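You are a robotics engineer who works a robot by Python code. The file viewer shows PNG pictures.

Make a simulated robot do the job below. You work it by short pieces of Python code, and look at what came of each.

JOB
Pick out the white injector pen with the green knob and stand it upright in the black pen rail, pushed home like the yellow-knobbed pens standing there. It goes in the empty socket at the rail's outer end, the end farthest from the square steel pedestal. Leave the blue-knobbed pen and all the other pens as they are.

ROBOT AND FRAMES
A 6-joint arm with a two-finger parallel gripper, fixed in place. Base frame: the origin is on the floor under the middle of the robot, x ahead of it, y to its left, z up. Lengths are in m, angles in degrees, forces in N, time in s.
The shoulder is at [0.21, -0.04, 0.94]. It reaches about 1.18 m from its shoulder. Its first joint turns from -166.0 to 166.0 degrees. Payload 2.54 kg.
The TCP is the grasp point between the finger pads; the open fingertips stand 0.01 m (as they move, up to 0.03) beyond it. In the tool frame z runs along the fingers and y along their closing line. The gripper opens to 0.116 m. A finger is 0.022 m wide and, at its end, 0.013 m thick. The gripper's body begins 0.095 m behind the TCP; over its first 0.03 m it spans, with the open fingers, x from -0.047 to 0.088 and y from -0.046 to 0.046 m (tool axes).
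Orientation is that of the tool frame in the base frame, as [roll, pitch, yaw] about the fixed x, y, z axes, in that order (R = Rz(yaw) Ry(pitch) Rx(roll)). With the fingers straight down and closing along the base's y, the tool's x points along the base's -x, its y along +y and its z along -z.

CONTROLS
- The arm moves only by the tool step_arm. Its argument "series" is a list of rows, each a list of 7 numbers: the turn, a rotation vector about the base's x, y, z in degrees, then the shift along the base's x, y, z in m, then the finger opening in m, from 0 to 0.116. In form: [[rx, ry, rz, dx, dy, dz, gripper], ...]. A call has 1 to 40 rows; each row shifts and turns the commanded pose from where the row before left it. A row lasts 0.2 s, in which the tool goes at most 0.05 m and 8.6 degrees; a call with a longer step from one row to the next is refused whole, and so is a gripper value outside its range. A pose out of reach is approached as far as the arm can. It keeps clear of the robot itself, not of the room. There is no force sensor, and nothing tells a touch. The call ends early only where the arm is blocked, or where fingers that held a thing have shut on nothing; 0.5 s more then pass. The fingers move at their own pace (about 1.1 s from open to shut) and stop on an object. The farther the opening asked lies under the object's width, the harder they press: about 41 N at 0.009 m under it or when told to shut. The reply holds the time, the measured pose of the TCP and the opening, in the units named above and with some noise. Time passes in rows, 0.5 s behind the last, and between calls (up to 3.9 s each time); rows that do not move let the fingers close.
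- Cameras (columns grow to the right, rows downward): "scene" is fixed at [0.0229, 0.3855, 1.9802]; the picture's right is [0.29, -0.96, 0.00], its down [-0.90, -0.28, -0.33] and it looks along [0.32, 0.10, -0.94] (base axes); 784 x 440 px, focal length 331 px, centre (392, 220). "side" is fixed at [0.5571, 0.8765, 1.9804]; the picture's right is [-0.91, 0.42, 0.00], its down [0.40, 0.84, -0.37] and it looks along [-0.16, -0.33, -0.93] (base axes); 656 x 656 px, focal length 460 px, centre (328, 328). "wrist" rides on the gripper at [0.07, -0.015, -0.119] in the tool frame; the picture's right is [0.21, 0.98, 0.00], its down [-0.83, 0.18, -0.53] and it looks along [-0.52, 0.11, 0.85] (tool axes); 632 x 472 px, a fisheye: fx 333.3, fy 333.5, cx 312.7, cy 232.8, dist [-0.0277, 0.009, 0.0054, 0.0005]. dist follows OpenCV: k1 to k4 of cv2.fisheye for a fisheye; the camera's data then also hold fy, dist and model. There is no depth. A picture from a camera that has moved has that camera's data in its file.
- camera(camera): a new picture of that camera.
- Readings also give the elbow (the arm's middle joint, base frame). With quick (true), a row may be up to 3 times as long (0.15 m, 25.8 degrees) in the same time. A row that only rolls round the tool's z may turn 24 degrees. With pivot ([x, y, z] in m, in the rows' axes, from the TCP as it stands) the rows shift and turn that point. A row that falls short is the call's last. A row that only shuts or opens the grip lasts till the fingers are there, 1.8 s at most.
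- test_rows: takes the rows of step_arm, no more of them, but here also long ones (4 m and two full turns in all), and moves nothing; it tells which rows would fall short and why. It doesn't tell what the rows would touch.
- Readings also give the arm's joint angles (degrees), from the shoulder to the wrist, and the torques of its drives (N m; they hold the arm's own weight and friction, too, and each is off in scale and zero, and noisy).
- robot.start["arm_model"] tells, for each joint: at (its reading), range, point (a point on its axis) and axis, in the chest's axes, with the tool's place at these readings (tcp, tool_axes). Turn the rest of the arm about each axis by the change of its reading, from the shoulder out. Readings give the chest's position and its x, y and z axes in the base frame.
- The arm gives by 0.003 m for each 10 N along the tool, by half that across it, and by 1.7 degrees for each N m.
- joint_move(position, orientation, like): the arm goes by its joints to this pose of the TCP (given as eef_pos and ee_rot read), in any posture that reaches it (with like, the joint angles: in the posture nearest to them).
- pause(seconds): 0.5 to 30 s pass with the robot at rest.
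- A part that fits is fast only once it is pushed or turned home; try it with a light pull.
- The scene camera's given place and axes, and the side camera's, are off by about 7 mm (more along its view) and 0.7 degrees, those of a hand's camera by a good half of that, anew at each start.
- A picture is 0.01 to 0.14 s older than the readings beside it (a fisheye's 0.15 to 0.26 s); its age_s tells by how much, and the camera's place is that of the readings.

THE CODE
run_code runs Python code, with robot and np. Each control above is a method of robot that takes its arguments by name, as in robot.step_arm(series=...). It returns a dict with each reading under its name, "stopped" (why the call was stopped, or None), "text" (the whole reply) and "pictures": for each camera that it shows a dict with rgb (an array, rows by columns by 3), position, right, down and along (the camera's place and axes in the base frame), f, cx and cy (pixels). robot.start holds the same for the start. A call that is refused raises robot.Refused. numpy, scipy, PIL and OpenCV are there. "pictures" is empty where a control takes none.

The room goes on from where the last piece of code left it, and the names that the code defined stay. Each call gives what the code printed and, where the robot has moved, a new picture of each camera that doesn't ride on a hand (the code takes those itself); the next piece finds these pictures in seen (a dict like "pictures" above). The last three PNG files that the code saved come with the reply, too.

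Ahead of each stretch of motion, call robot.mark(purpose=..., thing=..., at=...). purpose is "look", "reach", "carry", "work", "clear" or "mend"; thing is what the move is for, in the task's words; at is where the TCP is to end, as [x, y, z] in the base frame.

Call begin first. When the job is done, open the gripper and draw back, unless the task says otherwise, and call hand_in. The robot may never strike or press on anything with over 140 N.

Request:
begin()

```text
The code runs in /workdir/runs/start0.
time: 0.0
eef_pos: [0.3751, 0.2553, 1.2145]
ee_rot: [179.9, -0.1, 180.0]
grip_width: 0.116
joint angles: [-60.8, -18.9, 0.0, 75.5, 0.0, 89.9, 60.8]
joint torques: [-0.97, -6.49, 0.5, -16.44, -0.15, -0.02, 0.28]
elbow: [0.1388, -0.1644, 1.3602]
chest position: [0.2103, 0.0006, 0.9396]
chest axes: [[1.0, -0.0002, -0.0005], [0.0002, 1.0, -0.0001], [0.0005, 0.0001, 1.0]]
at 0 s; pictures: scene, side
```

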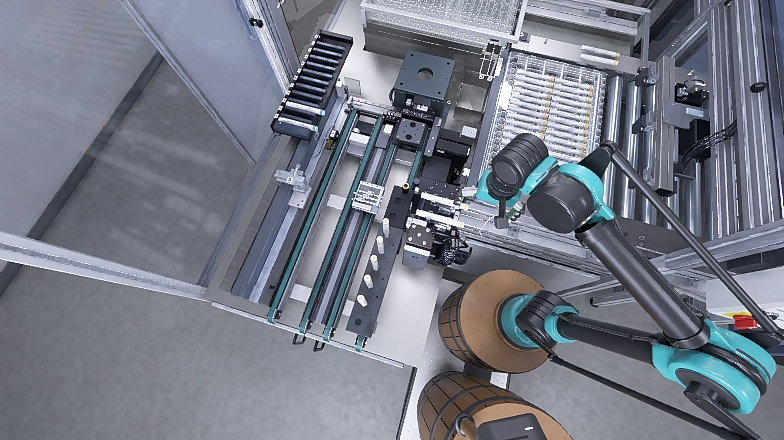

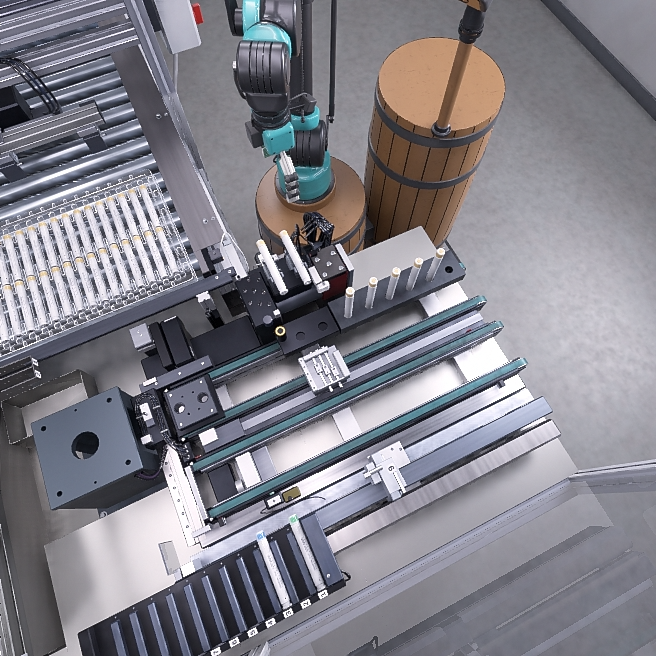

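```python
from PIL import Image
import cv2, json
s=robot.start
for k,v in s.items():
    if k not in('pictures',): print(k, v)
for n,p in s['pictures'].items():
    print(n,{k:v for k,v in p.items() if k!='rgb'})
def crop(p,box,sc,name):
    im=Image.fromarray(p['rgb'] if isinstance(p,dict) else p).crop(box)
    im=im.resize((int(im.width*sc),int(im.height*sc)),Image.BICUBIC); im.save(name)
crop(s['pictures']['side'],(220,480,380,640),6,'a.png')
crop(s['pictures']['side'],(320,210,480,350),6,'b.png')
w=robot.camera(camera='wrist')
print(w['text'])
pw=w['pictures']['wrist']
print({k:v for k,v in pw.items() if k!='rgb'})
crop(pw,(0,0,632,472),2,'c.png')
```

```text
stopped None
text time: 0.0
eef_pos: [0.3751, 0.2553, 1.2145]
ee_rot: [179.9, -0.1, 180.0]
grip_width: 0.116
joint angles: [-60.8, -18.9, 0.0, 75.5, 0.0, 89.9, 60.8]
joint torques: [-0.97, -6.49, 0.5, -16.44, -0.15, -0.02, 0.28]
elbow: [0.1388, -0.1644, 1.3602]
chest position: [0.2103, 0.0006, 0.9396]
chest axes: [[1.0, -0.0002, -0.0005], [0.0002, 1.0, -0.0001], [0.0005, 0.0001, 1.0]]
time 0.0
eef_pos [0.3751, 0.2553, 1.2145]
ee_rot [179.9, -0.1, 180.0]
grip_width 0.116
joint angles [-60.8, -18.9, 0.0, 75.5, 0.0, 89.9, 60.8]
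joint torques [-0.97, -6.49, 0.5, -16.44, -0.15, -0.02, 0.28]
elbow [0.1388, -0.1644, 1.3602]
chest position [0.2103, 0.0006, 0.9396]
chest axes [[1.0, -0.0002, -0.0005], [0.0002, 1.0, -0.0001], [0.0005, 0.0001, 1.0]]
arm_model {'at': [-60.79, -18.88, 0.0, 75.45, 0.04, 89.93, 60.76], 'range': [[-164.0, 164.0], [-52.0, 84.0], [0.0, 0.0], [28.0, 167.0], [-164.0, 164.0], [-115.0, 115.0], [-172.0, 172.0]], 'point': [[-0.0004, -0.0401, -0.1592], [-0.0005, -0.0401, 0.0008], [-0.0216, -0.0778, 0.1272], [-0.071, -0.1659, 0.422], [0.1155, 0.1677, 0.5213], [0.1642, 0.2549, 0.5213], [0.1643, 0.255, 0.4563]], 'axis': [[0.0005, 0.0001, -1.0], [0.0, 0.0, 0.0], [0.0, 0.0, 0.0], [0.0, 0.0, 0.0], [0.488, 0.8729, 0.0003], [-0.8729, 0.488, 0.0003], [0.0005, 0.0015, -1.0]], 'slides': [False, False, False, False, False, False, False], 'tcp': [0.1644, 0.2553, 0.2763], 'tool_axes': [[-1.0, -0.0006, -0.0005], [-0.0006, 1.0, 0.0015], [0.0005, 0.0015, -1.0]]}
scene {'position': array([0.0229, 0.3855, 1.9802]), 'right': array([ 0.2925, -0.9563,  0.    ]), 'down': array([-0.9014, -0.2757, -0.3338]), 'along': array([ 0.3192,  0.0976, -0.9426]), 'f': 330.9, 'cx': 392.0, 'cy': 220.0, 'age_s': 0.123}
wrist {'position': array([0.3056, 0.239 , 1.3314]), 'right': array([-0.2147,  0.9767,  0.0028]), 'down': array([0.8265, 0.1801, 0.5335]), 'along': array([ 0.5206,  0.1168, -0.8458]), 'f': 333.3, 'cx': 312.7, 'cy': 232.8, 'fy': 333.5, 'dist': array([-0.0277,  0.009 ,  0.0054,  0.0005]), 'model': 'fisheye', 'age_s': 0.199}
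side {'position': array([0.5571, 0.8765, 1.9804]), 'right': array([-0.9052,  0.425 ,  0.    ]), 'down': array([ 0.3951,  0.8414, -0.3687]), 'along': array([-0.1567, -0.3337, -0.9296]), 'f': 459.6, 'cx': 328.0, 'cy': 328.0, 'age_s': 0.098}
taken
{'position': array([0.3056, 0.239 , 1.3314]), 'right': array([-0.2147,  0.9767,  0.0028]), 'down': array([0.8265, 0.1801, 0.5335]), 'along': array([ 0.5206,  0.1168, -0.8458]), 'f': 333.3, 'cx': 312.7, 'cy': 232.8, 'fy': 333.5, 'dist': array([-0.0277,  0.009 ,  0.0054,  0.0005]), 'model': 'fisheye', 'age_s': 0.199}
at 0 s; pictures: a.png, b.png, c.png
```

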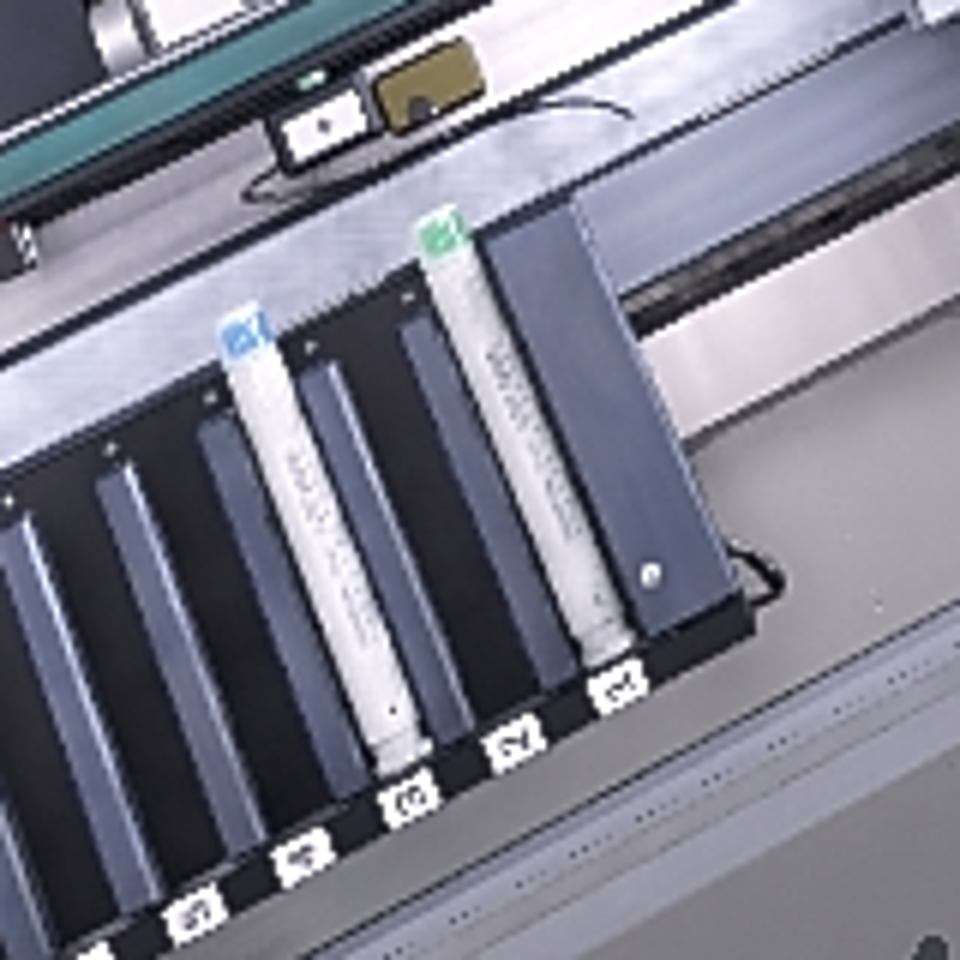

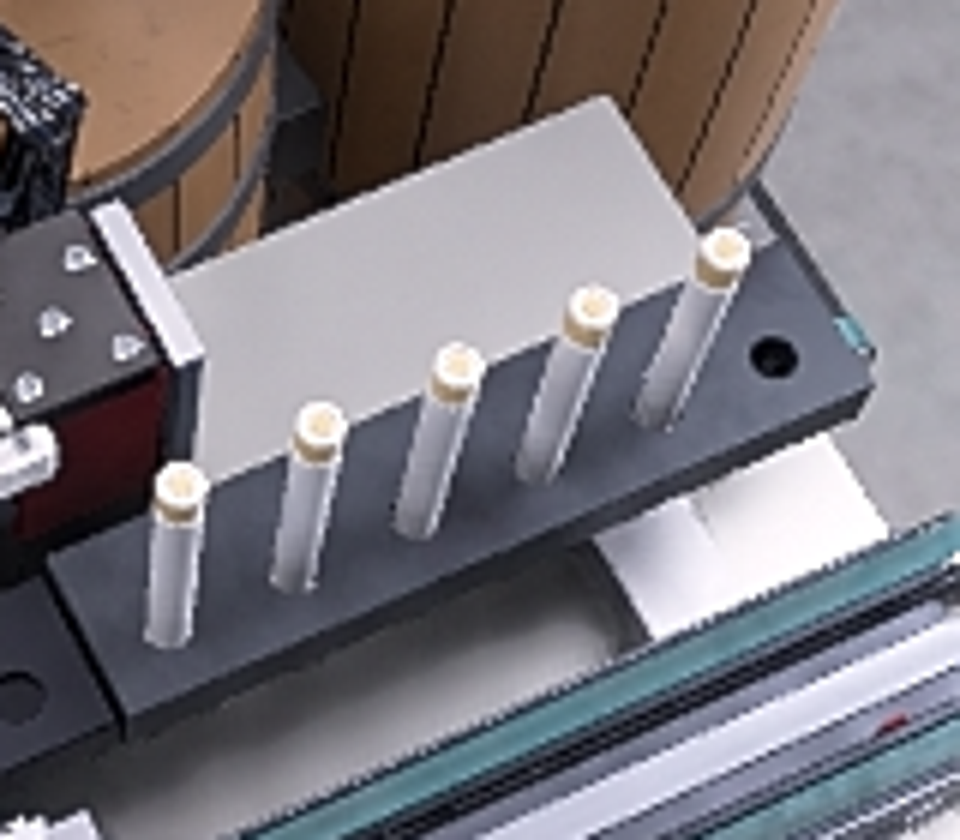

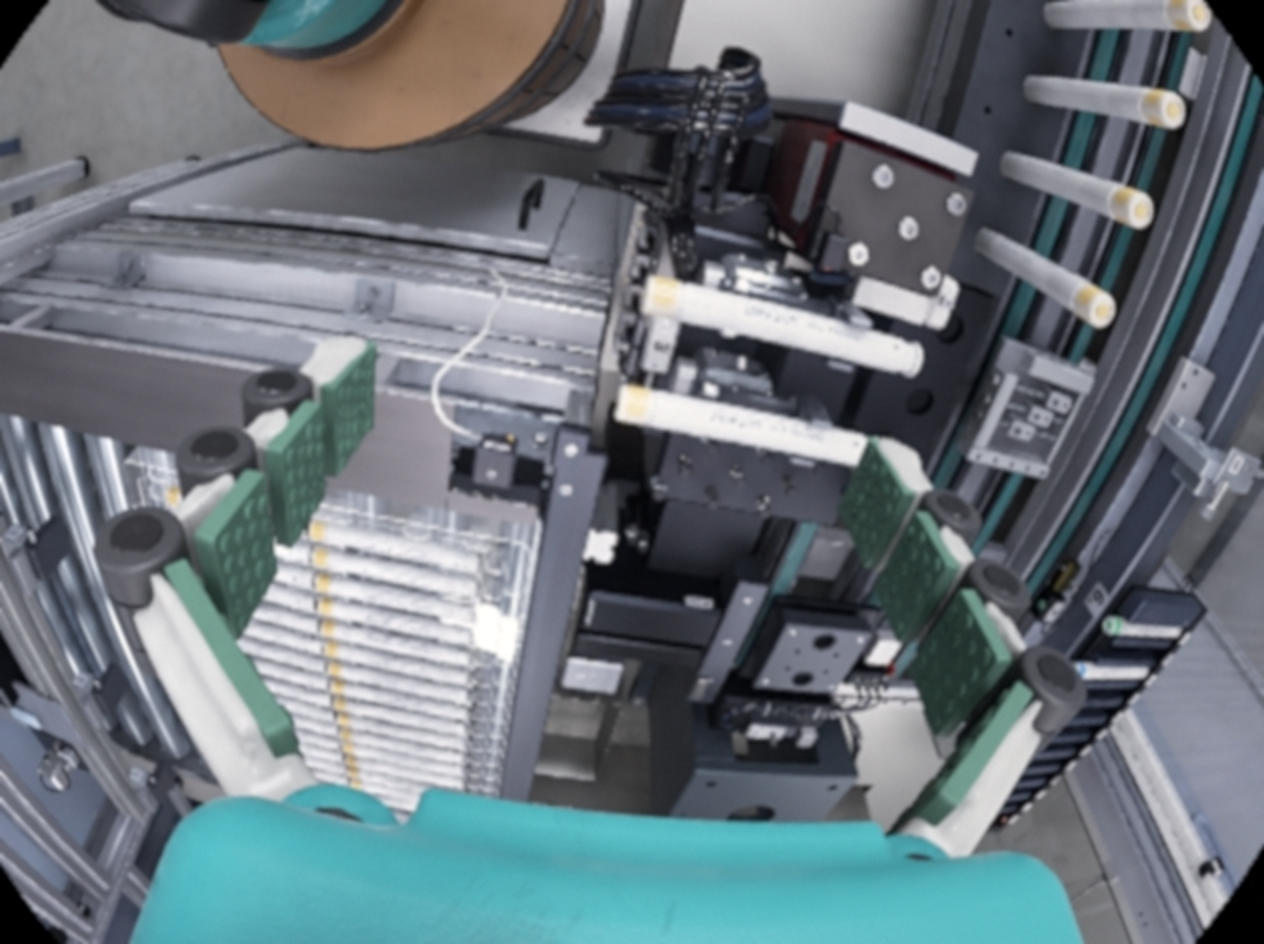

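```python
S0=s['pictures']['scene'];D0=s['pictures']['side'];W0=pw
crop(S0,(260,70,360,160),10,'a.png')
crop(S0,(330,200,430,350),7,'b.png')
crop(S0,(180,0,520,400),3,'c.png')
```

```text
at 0 s; pictures: a.png, b.png, c.png
```

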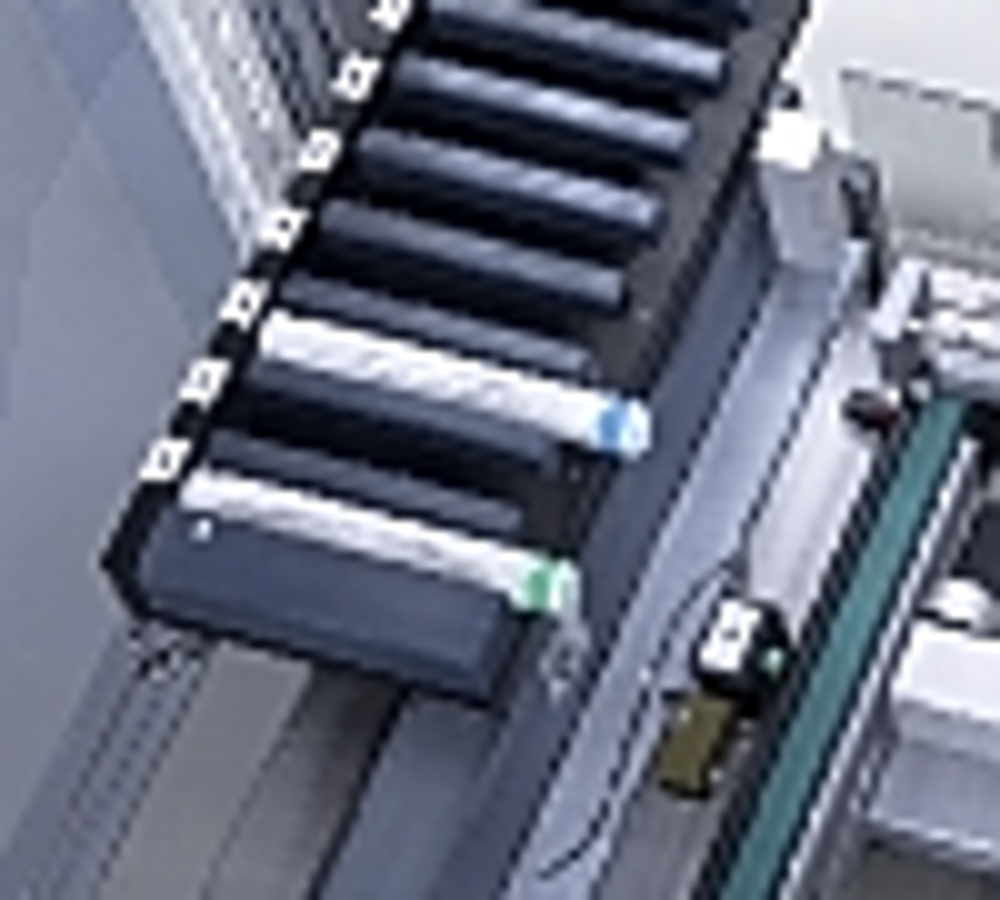

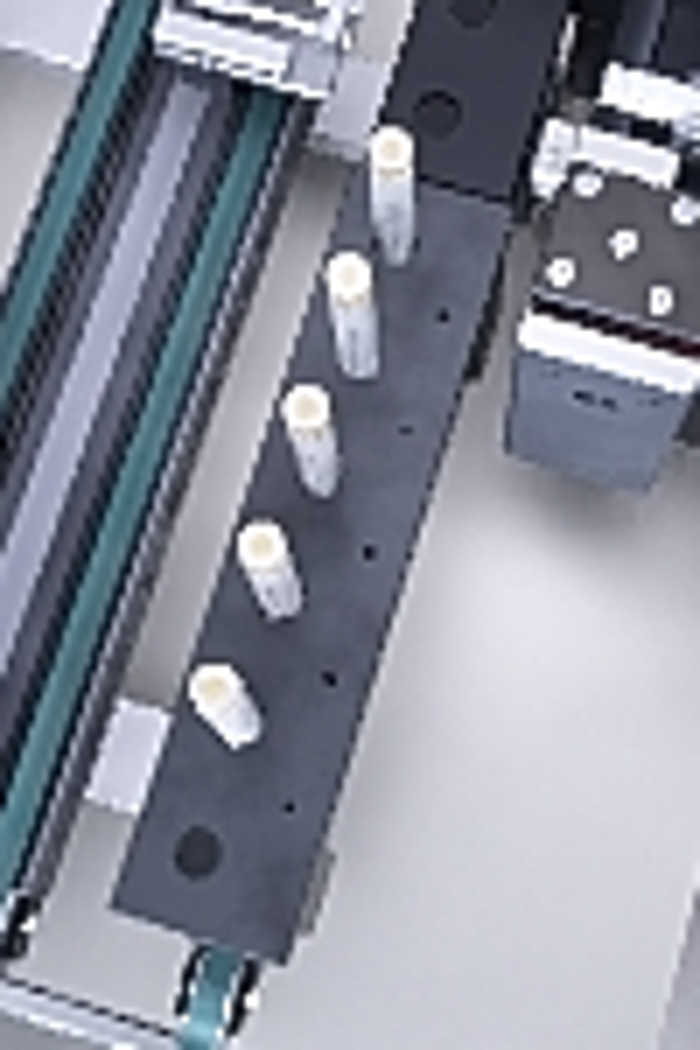

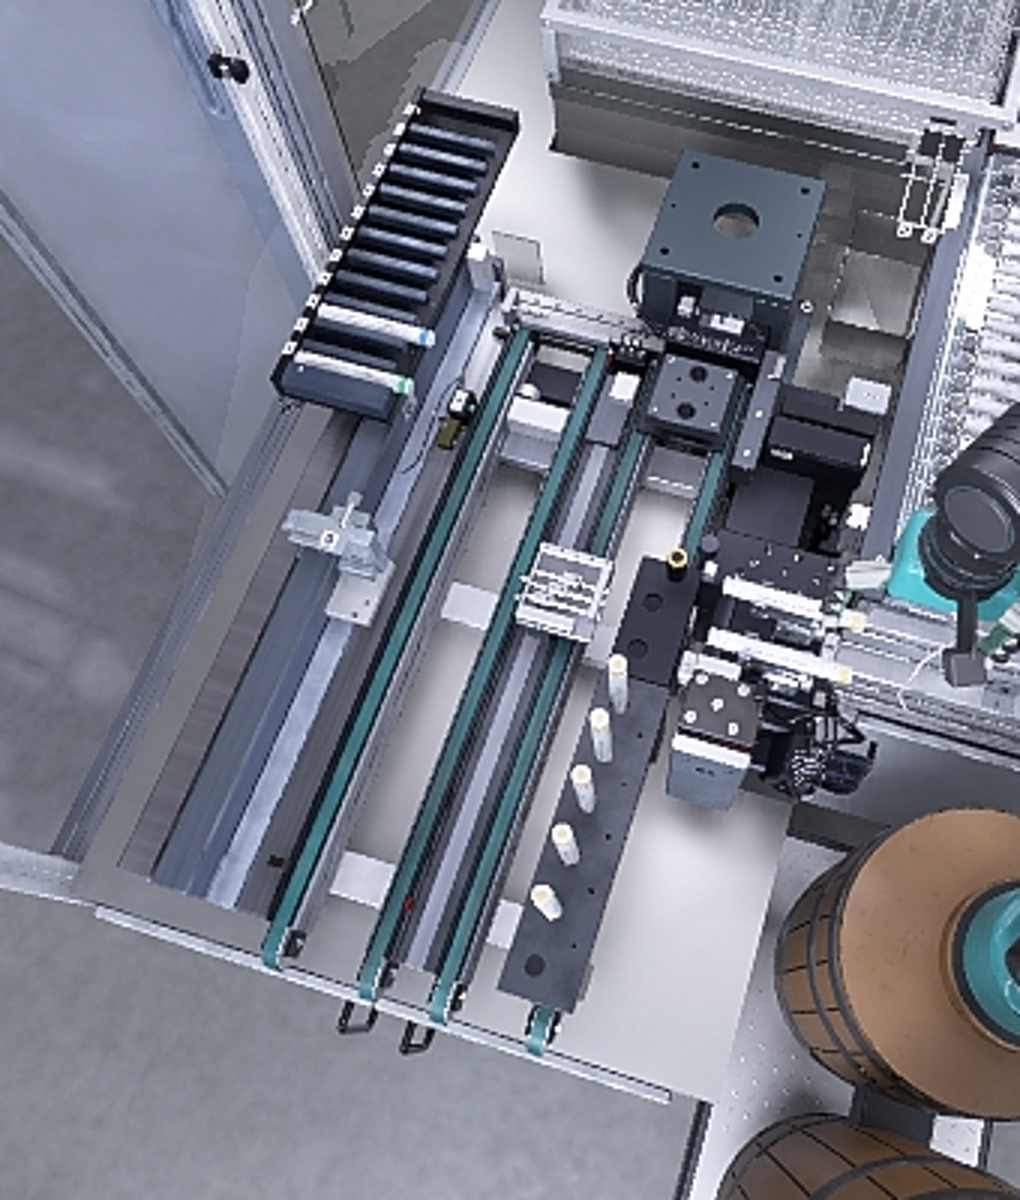

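```python
from scipy.spatial.transform import Rotation as Rot
np.set_printoptions(precision=4,suppress=True,linewidth=150)
def ray(p,u,v):
    if p.get('model')=='fisheye':
        K=np.array([[p['f'],0,p['cx']],[0,p['fy'],p['cy']],[0,0,1]])
        x=(u-p['cx'])/p['f'];y=(v-p['cy'])/p['fy'];td=np.hypot(x,y);t=td;k=p['dist']
        for i in range(20): t=td/(1+k[0]*t**2+k[1]*t**4+k[2]*t**6+k[3]*t**8)
        c=np.array([np.sin(t)*x/td,np.sin(t)*y/td,np.cos(t)])
    else: c=np.array([(u-p['cx'])/p['f'],(v-p['cy'])/p['f'],1])
    d=c[0]*np.array(p['right'])+c[1]*np.array(p['down'])+c[2]*np.array(p['along'])
    return np.array(p['position']),d/np.linalg.norm(d)
def proj(p,X):
    d=np.array(X)-p['position'];c=np.array([d@p['right'],d@p['down'],d@p['along']])
    if p.get('model')=='fisheye':
        r=np.hypot(c[0],c[1]);t=np.arctan2(r,c[2]);k=p['dist'];td=t*(1+k[0]*t**2+k[1]*t**4+k[2]*t**6+k[3]*t**8)
        return np.array([p['cx']+p['f']*td*c[0]/r,p['cy']+p['fy']*td*c[1]/r])
    return np.array([p['cx']+p['f']*c[0]/c[2],p['cy']+p['f']*c[1]/c[2]])
def tri(*obs):
    A=np.zeros((3,3));b=np.zeros(3);R=[]
    for p,uv in obs:
        o,d=ray(p,*uv);M=np.eye(3)-np.outer(d,d);A+=M;b+=M@o;R.append((o,M))
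    X=np.linalg.solve(A,b)
    return X,[round(float(np.linalg.norm(M@(X-o))),4) for o,M in R]
def atz(p,uv,z):
    o,d=ray(p,*uv);return o+d*(z-o[2])/d[2]
da=lambda x,y:(220+x/6,480+y/6); db=lambda x,y:(320+x/6,210+y/6)
sa=lambda x,y:(260+x/10,70+y/10); sb=lambda x,y:(330+x/7,200+y/7)
ww=lambda x,y:(x/2,y/2)
print('green',tri((D0,da(441,234)),(S0,sa(545,585))), tri((D0,da(441,234)),(S0,sa(545,585)),(W0,ww(1114,626))))
print('blue',tri((D0,da(245,332)),(S0,sa(620,424))))
print('green end',tri((D0,da(607,655)),(S0,sa(185,488))))
print('blue end',tri((D0,da(402,765)),(S0,sa(265,335))))
print('lab1',tri((D0,da(618,686)),(S0,sa(163,458))))
print('lab2',tri((D0,da(515,742)),(S0,sa(203,380))))
print('lab3',tri((D0,da(409,801)),(S0,sa(243,302))))
print('lab5',tri((D0,da(195,915)),(S0,sa(318,150))))
print('screw',tri((D0,da(651,574)),(S0,sa(203,528))))
print('hole',tri((D0,db(773,357)),(S0,sb(198,853))))
tops=[((724,249),(212,686)),((592,305),(261,543)),((458,364),(306,405)),((321,423),(349,273)),((181,484),(392,149))]
wt=[None,(1192,14),(1167,109),(1135,209),(1099,309)]
for (a,b),c in zip(tops,wt):
    print('top',tri((D0,db(*a)),(S0,sb(*b))), tri((D0,db(*a)),(S0,sb(*b)),(W0,ww(*c))) if c else '')
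for a,b in [((657,415),(240,728)),((538,468),(282,600)),((417,524),(320,479)),((295,577),(358,362)),((168,632),(396,247))]:
    print('base',tri((D0,db(*a)),(S0,sb(*b))))
```

```text
green (array([0.6269, 0.8631, 0.9558]), [0.0023, 0.0023]) (array([0.6305, 0.8638, 0.9464]), [0.0028, 0.005, 0.0034])
blue (array([0.6997, 0.8625, 0.9565]), [0.0016, 0.0016])
green end (array([0.6275, 1.0034, 0.957 ]), [0.0038, 0.0038])
blue end (array([0.7006, 1.0037, 0.9548]), [0.0037, 0.0037])
lab1 (array([0.6283, 1.0099, 0.9698]), [0.002, 0.002])
lab2 (array([0.6647, 1.0102, 0.9691]), [0.0019, 0.0019])
lab3 (array([0.702 , 1.0107, 0.968 ]), [0.0018, 0.0018])
lab5 (array([0.7743, 1.0105, 0.9694]), [0.0019, 0.0019])
screw (array([0.6056, 0.9855, 0.9677]), [0.0015, 0.0015])
hole (array([0.0358, 0.493 , 0.9486]), [0.0016, 0.0016])
top (array([0.0938, 0.4938, 1.0779]), [0.002, 0.002]) 
top (array([0.1508, 0.4934, 1.0777]), [0.0017, 0.0017]) (array([0.1525, 0.4918, 1.065 ]), [0.0068, 0.0045, 0.007])
top (array([0.208 , 0.4939, 1.0772]), [0.0015, 0.0015]) (array([0.2097, 0.4918, 1.0656]), [0.0057, 0.0046, 0.006])
top (array([0.2651, 0.4941, 1.077 ]), [0.0016, 0.0016]) (array([0.2672, 0.4916, 1.066 ]), [0.0051, 0.0049, 0.0056])
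top (array([0.322 , 0.4936, 1.0744]), [0.0017, 0.0017]) (array([0.3241, 0.4915, 1.0665]), [0.0037, 0.0043, 0.0045])
base (array([0.0906, 0.4933, 0.9409]), [0.0016, 0.0016])
base (array([0.1485, 0.4934, 0.9404]), [0.0013, 0.0013])
base (array([0.2057, 0.4941, 0.9379]), [0.0015, 0.0015])
base (array([0.2628, 0.494 , 0.9377]), [0.0016, 0.0016])
base (array([0.3211, 0.4938, 0.937 ]), [0.0017, 0.0017])
at 0 s; pictures: none, as the robot has not moved
```

```python
def avg(cam,n=8):
    ps=[robot.camera(camera=cam)['pictures'][cam] for i in range(n)]
    p=dict(ps[-1]);p['rgb']=np.clip(np.mean([q['rgb'].astype(float) for q in ps],0)+.5,0,255).astype(np.uint8)
    for k in('position','right','down','along'): p[k]=np.mean([q[k] for q in ps],0)
    return p
def gam(p,g=0.6):
    a=p['rgb'] if isinstance(p,dict) else p
    return (255*(a/255.)**g).astype(np.uint8)
S1=avg('scene');D1=avg('side');W1=avg('wrist')
crop(gam(D1),(245,500,355,615),9,'a.png')
crop(gam(S1),(265,90,335,150),14,'b.png')
crop(gam(W1),(520,275,620,365),10,'c.png')
print(robot.camera(camera='side')['text'])
```

```text
taken
at 0 s; pictures: a.png, b.png, c.png
```

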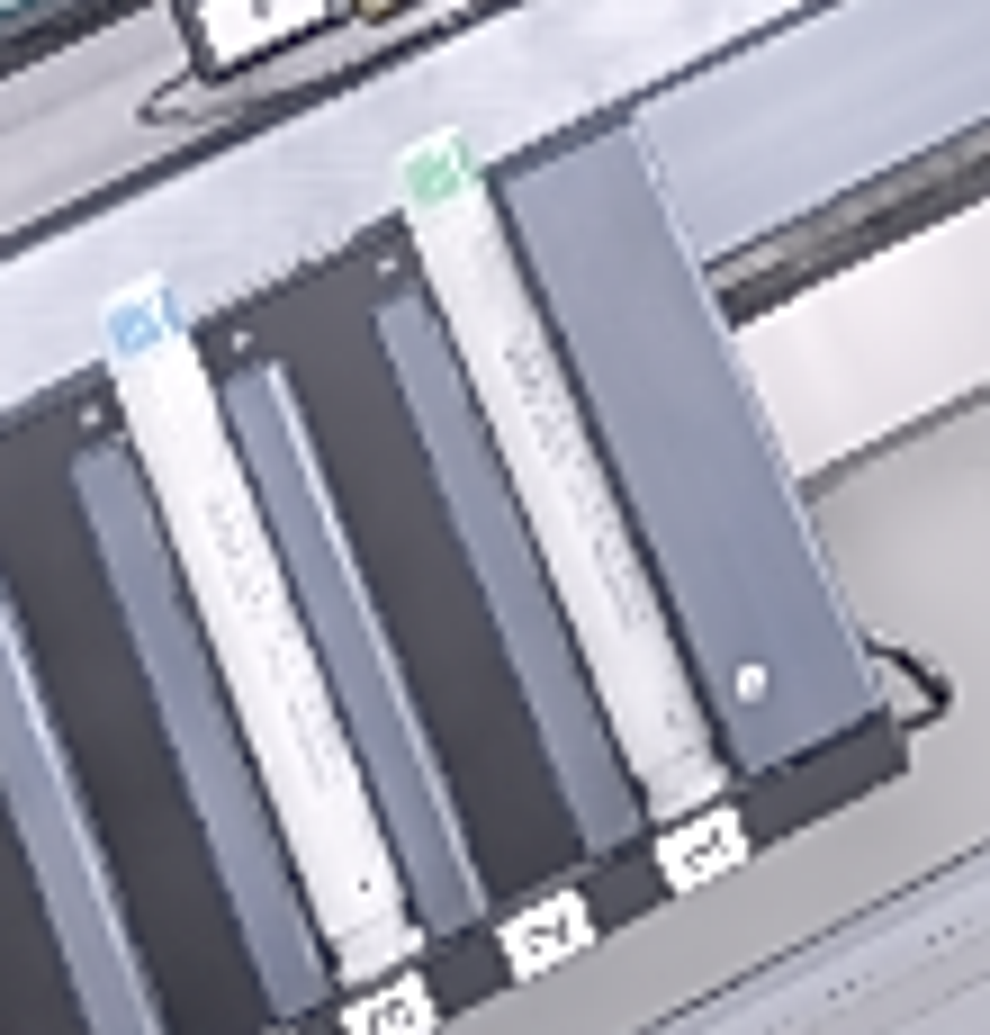

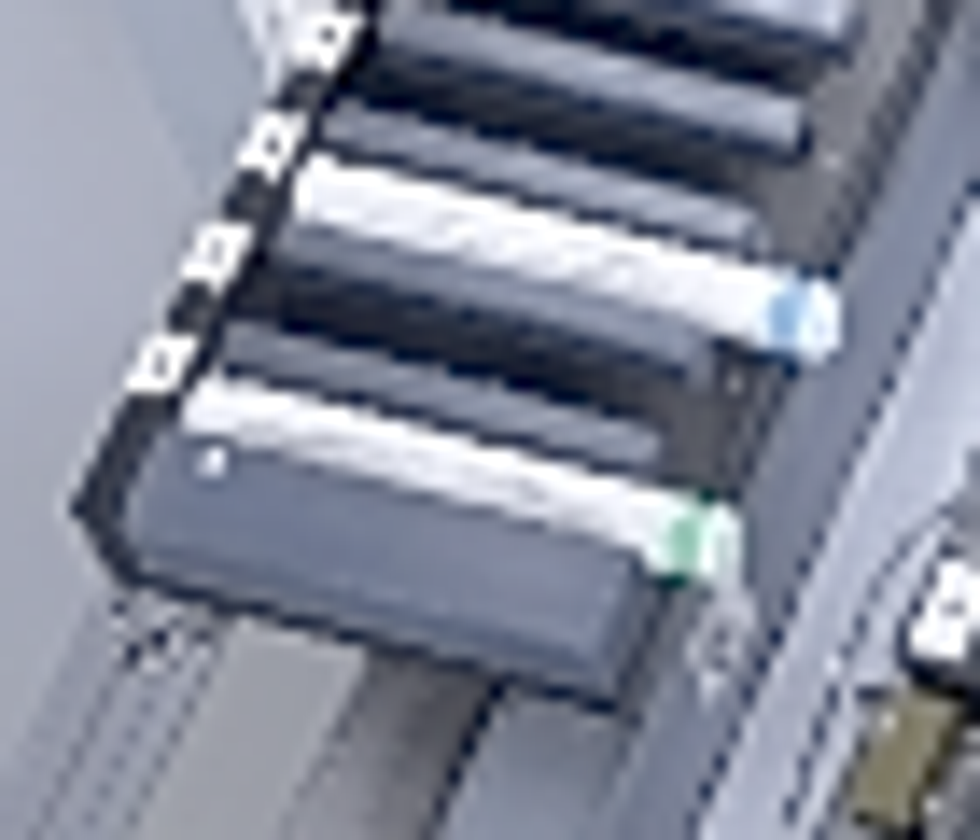

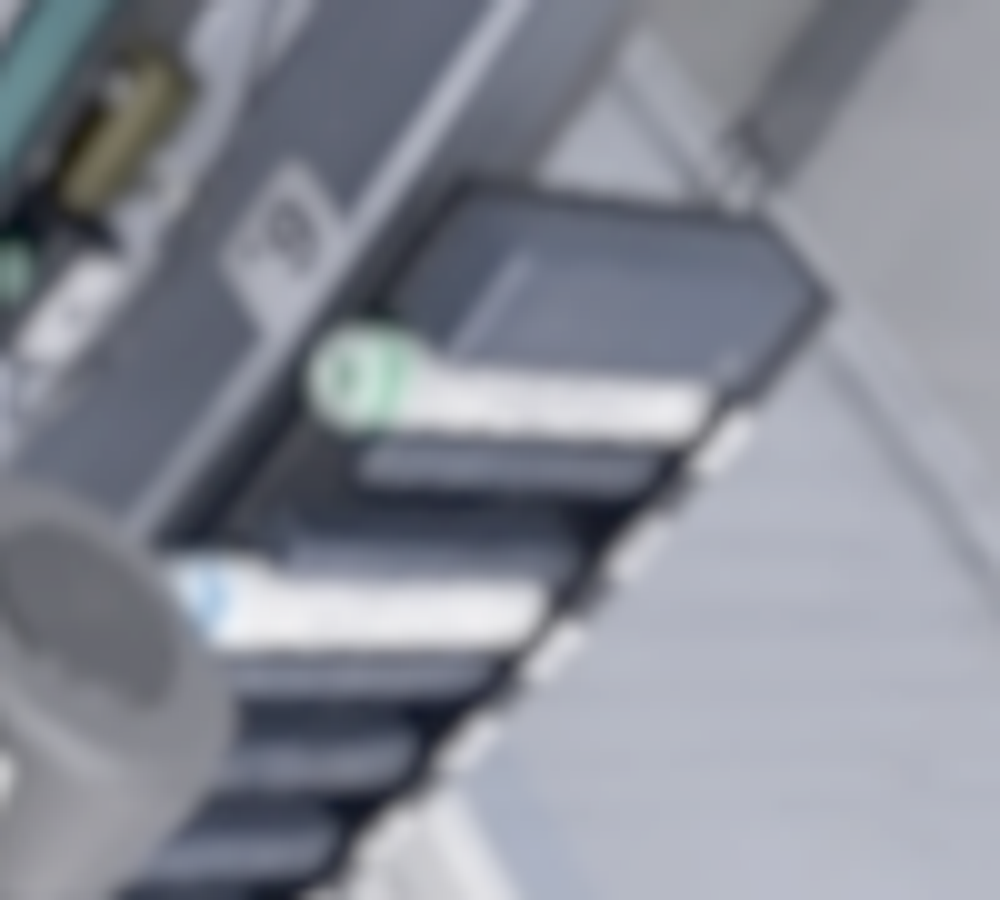

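```python
for n,a,b in [('fixture hole1',(181,408),(413,124.5)),('fixture hole2',(201,397),(408.5,137)),('clamp',(393,470),(290,179.5)),('brass',(281,331),(405.5,186)),('ctrl',(323,367),(368,196)),('sensor',(274,501),(333.3,133.5)),('pedestal',(86,445),(425.5,73.5))]:
    print(n,tri((D0,a),(S0,b)))
d9=lambda x,y:(245+x/9,500+y/9); s14=lambda x,y:(265+x/14,90+y/14)
print('block corner',tri((D0,d9(497,180)),(S0,s14(622,555))),tri((D0,d9(634,118)),(S0,s14(580,655))))
for n,uv in [('knob end',(422,138)),('knob base',(447,195)),('block c',(497,180)),('block c2',(634,118)),('rib end',(400,305)),('plate edge',(330,250)),('tip',(690,800))]:
    print(n,atz(D0,d9(*uv),0.955))
am=s['arm_model'];P=np.array(am['point']);AX=np.array(am['axis']);AX[1]=AX[3]=AX[5];q0=np.array(am['at']);CH=np.array(s['chest position'])
def fk(q):
    T=np.eye(4)
    for i in range(7):
        if i==2: continue
        R=Rot.from_rotvec(AX[i]/np.linalg.norm(AX[i])*np.radians(q[i]-q0[i])).as_matrix()
        M=np.eye(4);M[:3,:3]=R;M[:3,3]=P[i]-R@P[i];T=T@M
    return T[:3,:3]@np.array(am['tcp'])+T[:3,3]+CH, T[:3,:3]@np.array(am['tool_axes']).T
from scipy.optimize import least_squares
def ik(p,R,qi):
    def f(q):
        a,b=fk(q);return np.r_[(a-p)*5,Rot.from_matrix(b@R.T).as_rotvec(),1e-6*(q-qi)]
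    return least_squares(f,qi).x
def Rpick(a):
    s_,c=np.sin(np.radians(a)),np.cos(np.radians(a))
    return np.array([[0,c,s_],[1,0,0],[0,s_,-c]]).T
def pose(r): return np.array(r['eef_pos']),Rot.from_euler('xyz',r['ee_rot'],degrees=True).as_matrix()
p0,R0=pose(s)
for a in (55,70):
  q=q0.copy()
  R1=Rpick(a);p1=np.array([0.628,0.84,0.96])
  rv=Rot.from_matrix(R1@R0.T).as_rotvec()
  print(a,np.degrees(rv))
  for t in np.linspace(0.1,1,10):
    q=ik(p0+(p1-p0)*t,Rot.from_rotvec(rv*t).as_matrix()@R0,q);print(q.round(0))
  print(robot.test_rows(series=[list(np.degrees(rv))+list(p1-p0)+[0.05]])['text'])
```

```text
fixture hole1 (array([0.7723, 0.5315, 0.9195]), [0.0, 0.0])
fixture hole2 (array([0.7187, 0.5298, 0.9187]), [0.0044, 0.0044])
clamp (array([0.401 , 0.8624, 0.9732]), [0.0013, 0.0013])
brass (array([0.49  , 0.4798, 0.982 ]), [0.0018, 0.0018])
ctrl (array([0.4332, 0.5928, 0.9496]), [0.0035, 0.0035])
sensor (array([0.655 , 0.8103, 0.907 ]), [0.0014, 0.0014])
pedestal (array([0.9692, 0.5402, 0.9756]), [0.0009, 0.0009])
block corner (array([0.6129, 0.8725, 0.9656]), [0.0047, 0.0047]) (array([0.5806, 0.8727, 0.9658]), [0.0031, 0.0031])
knob end [0.6288 0.8536 0.955 ]
knob base [0.6284 0.8671 0.955 ]
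block c [0.6168 0.869  0.955 ]
block c2 [0.5829 0.8704 0.955 ]
rib end [0.6472 0.8836 0.955 ]
plate edge [0.6571 0.8663 0.955 ]
tip [0.6292 1.0008 0.955 ]
55 [ 42.7366  42.8803 -82.3722]
[-58. -12.   0.  74.   6.  83.  66.]
[-56.  -6.  -0.  72.  12.  77.  71.]
[-55.   0.  -0.  70.  18.  70.  75.]
[-55.   7.  -0.  67.  24.  64.  79.]
[-54.  13.  -0.  64.  30.  57.  83.]
[-55.  19.  -0.  61.  37.  51.  86.]
[-55.  26.  -0.  57.  45.  45.  88.]
[-56.  32.  -0.  52.  53.  39.  90.]
[-57.  39.  -0.  46.  61.  33.  92.]
[-58.  47.  -0.  38.  68.  28.  95.]
every row is in reach
70 [ 54.184   54.3193 -77.5761]
[-57. -13.  -0.  74.   8.  83.  64.]
[-55.  -7.  -0.  73.  15.  76.  67.]
[-53.  -0.   0.  71.  23.  69.  70.]
[-52.   6.  -0.  70.  32.  62.  71.]
[-52.  12.  -0.  68.  41.  56.  72.]
[-52.  18.   0.  65.  52.  50.  71.]
[-53.  25.  -0.  62.  65.  44.  68.]
[-54.  31.   0.  58.  79.  39.  64.]
[-55.  39.  -0.  53.  94.  36.  59.]
[-57.  47.  -0.  46. 110.  33.  54.]
every row is in reach
at 0 s; pictures: scene, side
```

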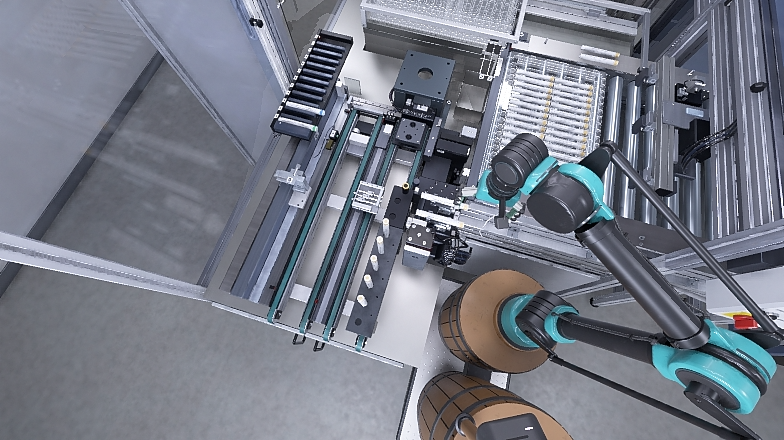

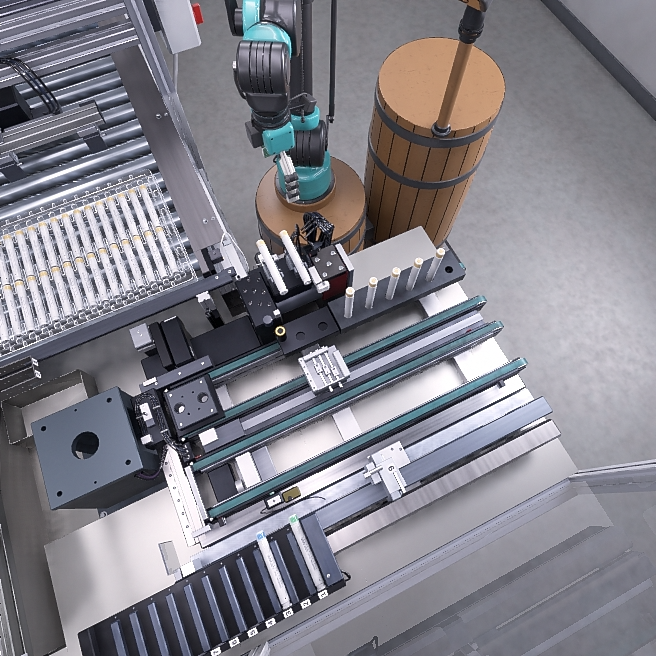

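```python
cur={'p':p0.copy(),'R':R0.copy(),'g':0.116}
def ease(t): return t*t*(3-2*t)
def rows_from(poses):
    rows=[];p,R=cur['p'],cur['R']
    for pp,RR,g in poses:
        rows.append([float(v) for v in list(np.degrees(Rot.from_matrix(RR@R.T).as_rotvec()))+list(pp-p)+[g]]);p,R=pp,RR
    return rows
def run(poses):
    r=robot.step_arm(series=rows_from(poses))
    cur['p'],cur['R'],cur['g']=poses[-1]
    print(r['text']);print('stopped',r['stopped'],'cmd',cur['p'])
    return r
def line(p,R=None,g=None,n=None,v=0.04,w=7.5):
    p=np.array(p,float);R=cur['R'] if R is None else R;g=cur['g'] if g is None else g
    rv=Rot.from_matrix(R@cur['R'].T).as_rotvec()
    if n is None: n=max(2,int(np.ceil(1.5*max(np.linalg.norm(p-cur['p'])/v,np.degrees(np.linalg.norm(rv))/w))))
    return [(cur['p']+(p-cur['p'])*ease(i/n),Rot.from_rotvec(rv*ease(i/n)).as_matrix()@cur['R'],g) for i in range(1,n+1)]
A=66;RP=Rpick(A)
robot.mark(purpose='reach',thing='white injector pen with the green knob',at=[0.629,0.837,0.962])
r=run(line([0.605,0.725,1.055],RP,0.04,w=8))
W2=avg('wrist',4);r2=r
crop(W2,(0,0,632,472),2,'c.png')
print({k:v for k,v in W2.items() if k!='rgb'})
```

```text
time: 5.1
eef_pos: [0.605, 0.7245, 1.0549]
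ee_rot: [-179.8, -65.9, 90.1]
grip_width: 0.0401
joint angles: [-53.8, 28.8, 0.0, 115.9, 53.1, 42.8, 118.9]
joint torques: [-1.21, -33.03, 0.78, -16.67, 0.76, -0.98, 0.25]
elbow: [0.336, 0.1322, 1.3316]
joints allow a turn about the tool's z of: [50.0, -290.0]
chest position: [0.2101, 0.0012, 0.9383]
chest axes: [[1.0, 0.0, -0.0007], [0.0, 1.0, -0.0013], [0.0007, 0.0013, 1.0]]
stopped None cmd [0.605 0.725 1.055]
{'position': array([0.591 , 0.6452, 1.1675]), 'right': array([0.9767, 0.0921, 0.1938]), 'down': array([ 0.1841, -0.8234, -0.5366]), 'along': array([ 0.1102,  0.5598, -0.8213]), 'f': 333.3, 'cx': 312.7, 'cy': 232.8, 'fy': 333.5, 'dist': array([-0.0277,  0.009 ,  0.0054,  0.0005]), 'model': 'fisheye', 'age_s': 0.211}
at 5 s; pictures: scene, side, c.png
```

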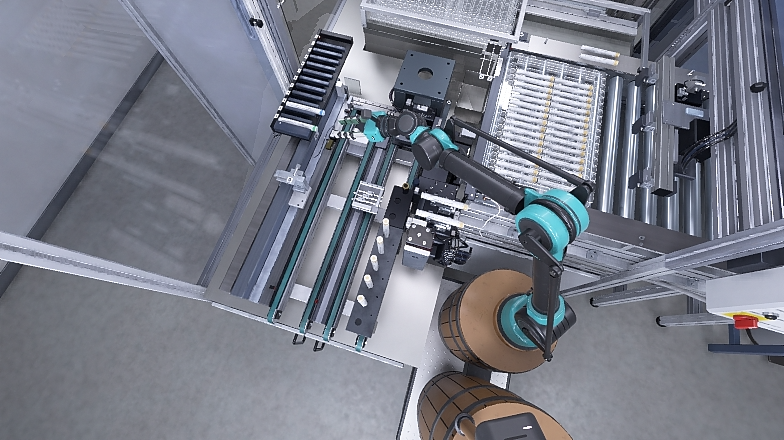

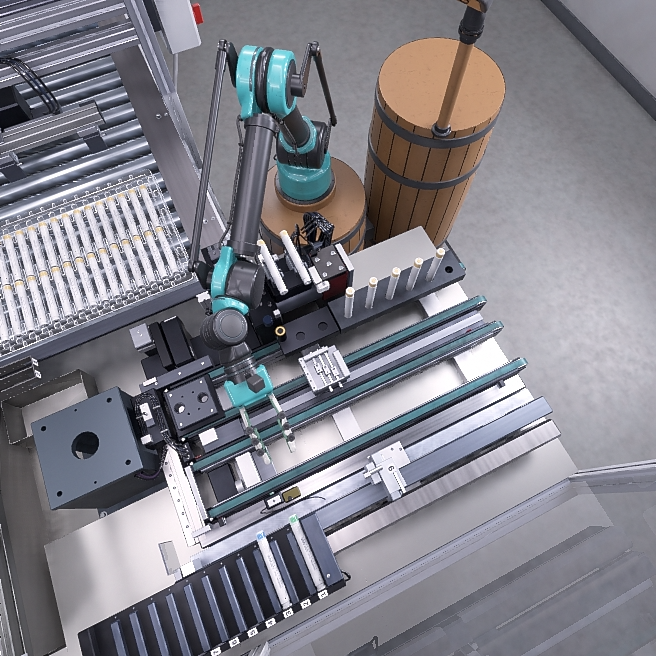

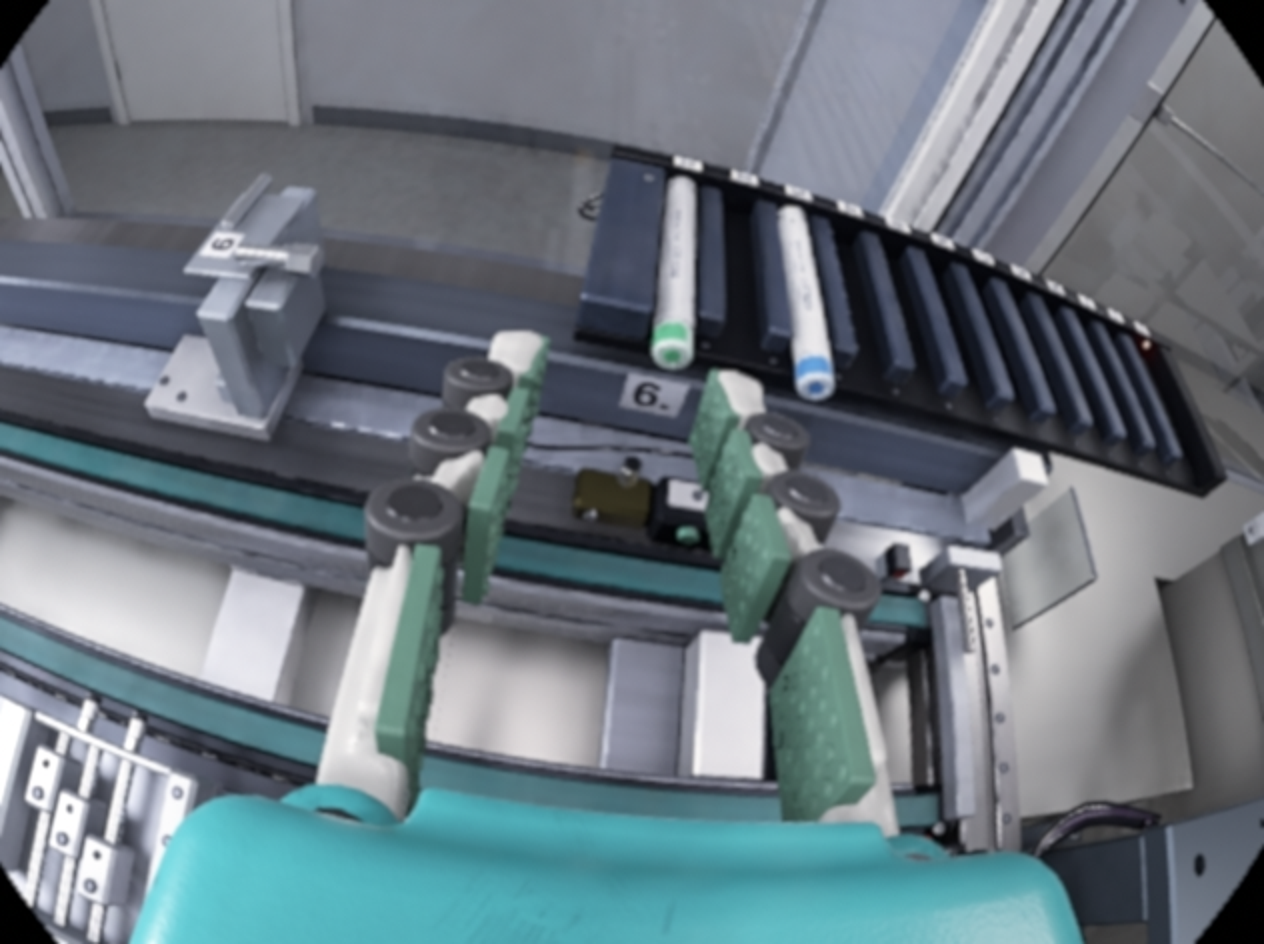

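```python
D2=avg('side');S2=avg('scene')
crop(gam(W2,0.7),(280,70,430,220),7,'a.png')
crop(gam(W2,0.9),(220,150,420,270),6,'b.png')
crop(gam(D2,0.9),(220,370,330,480),9,'c.png')
```

```text
at 5 s; pictures: a.png, b.png, c.png
```

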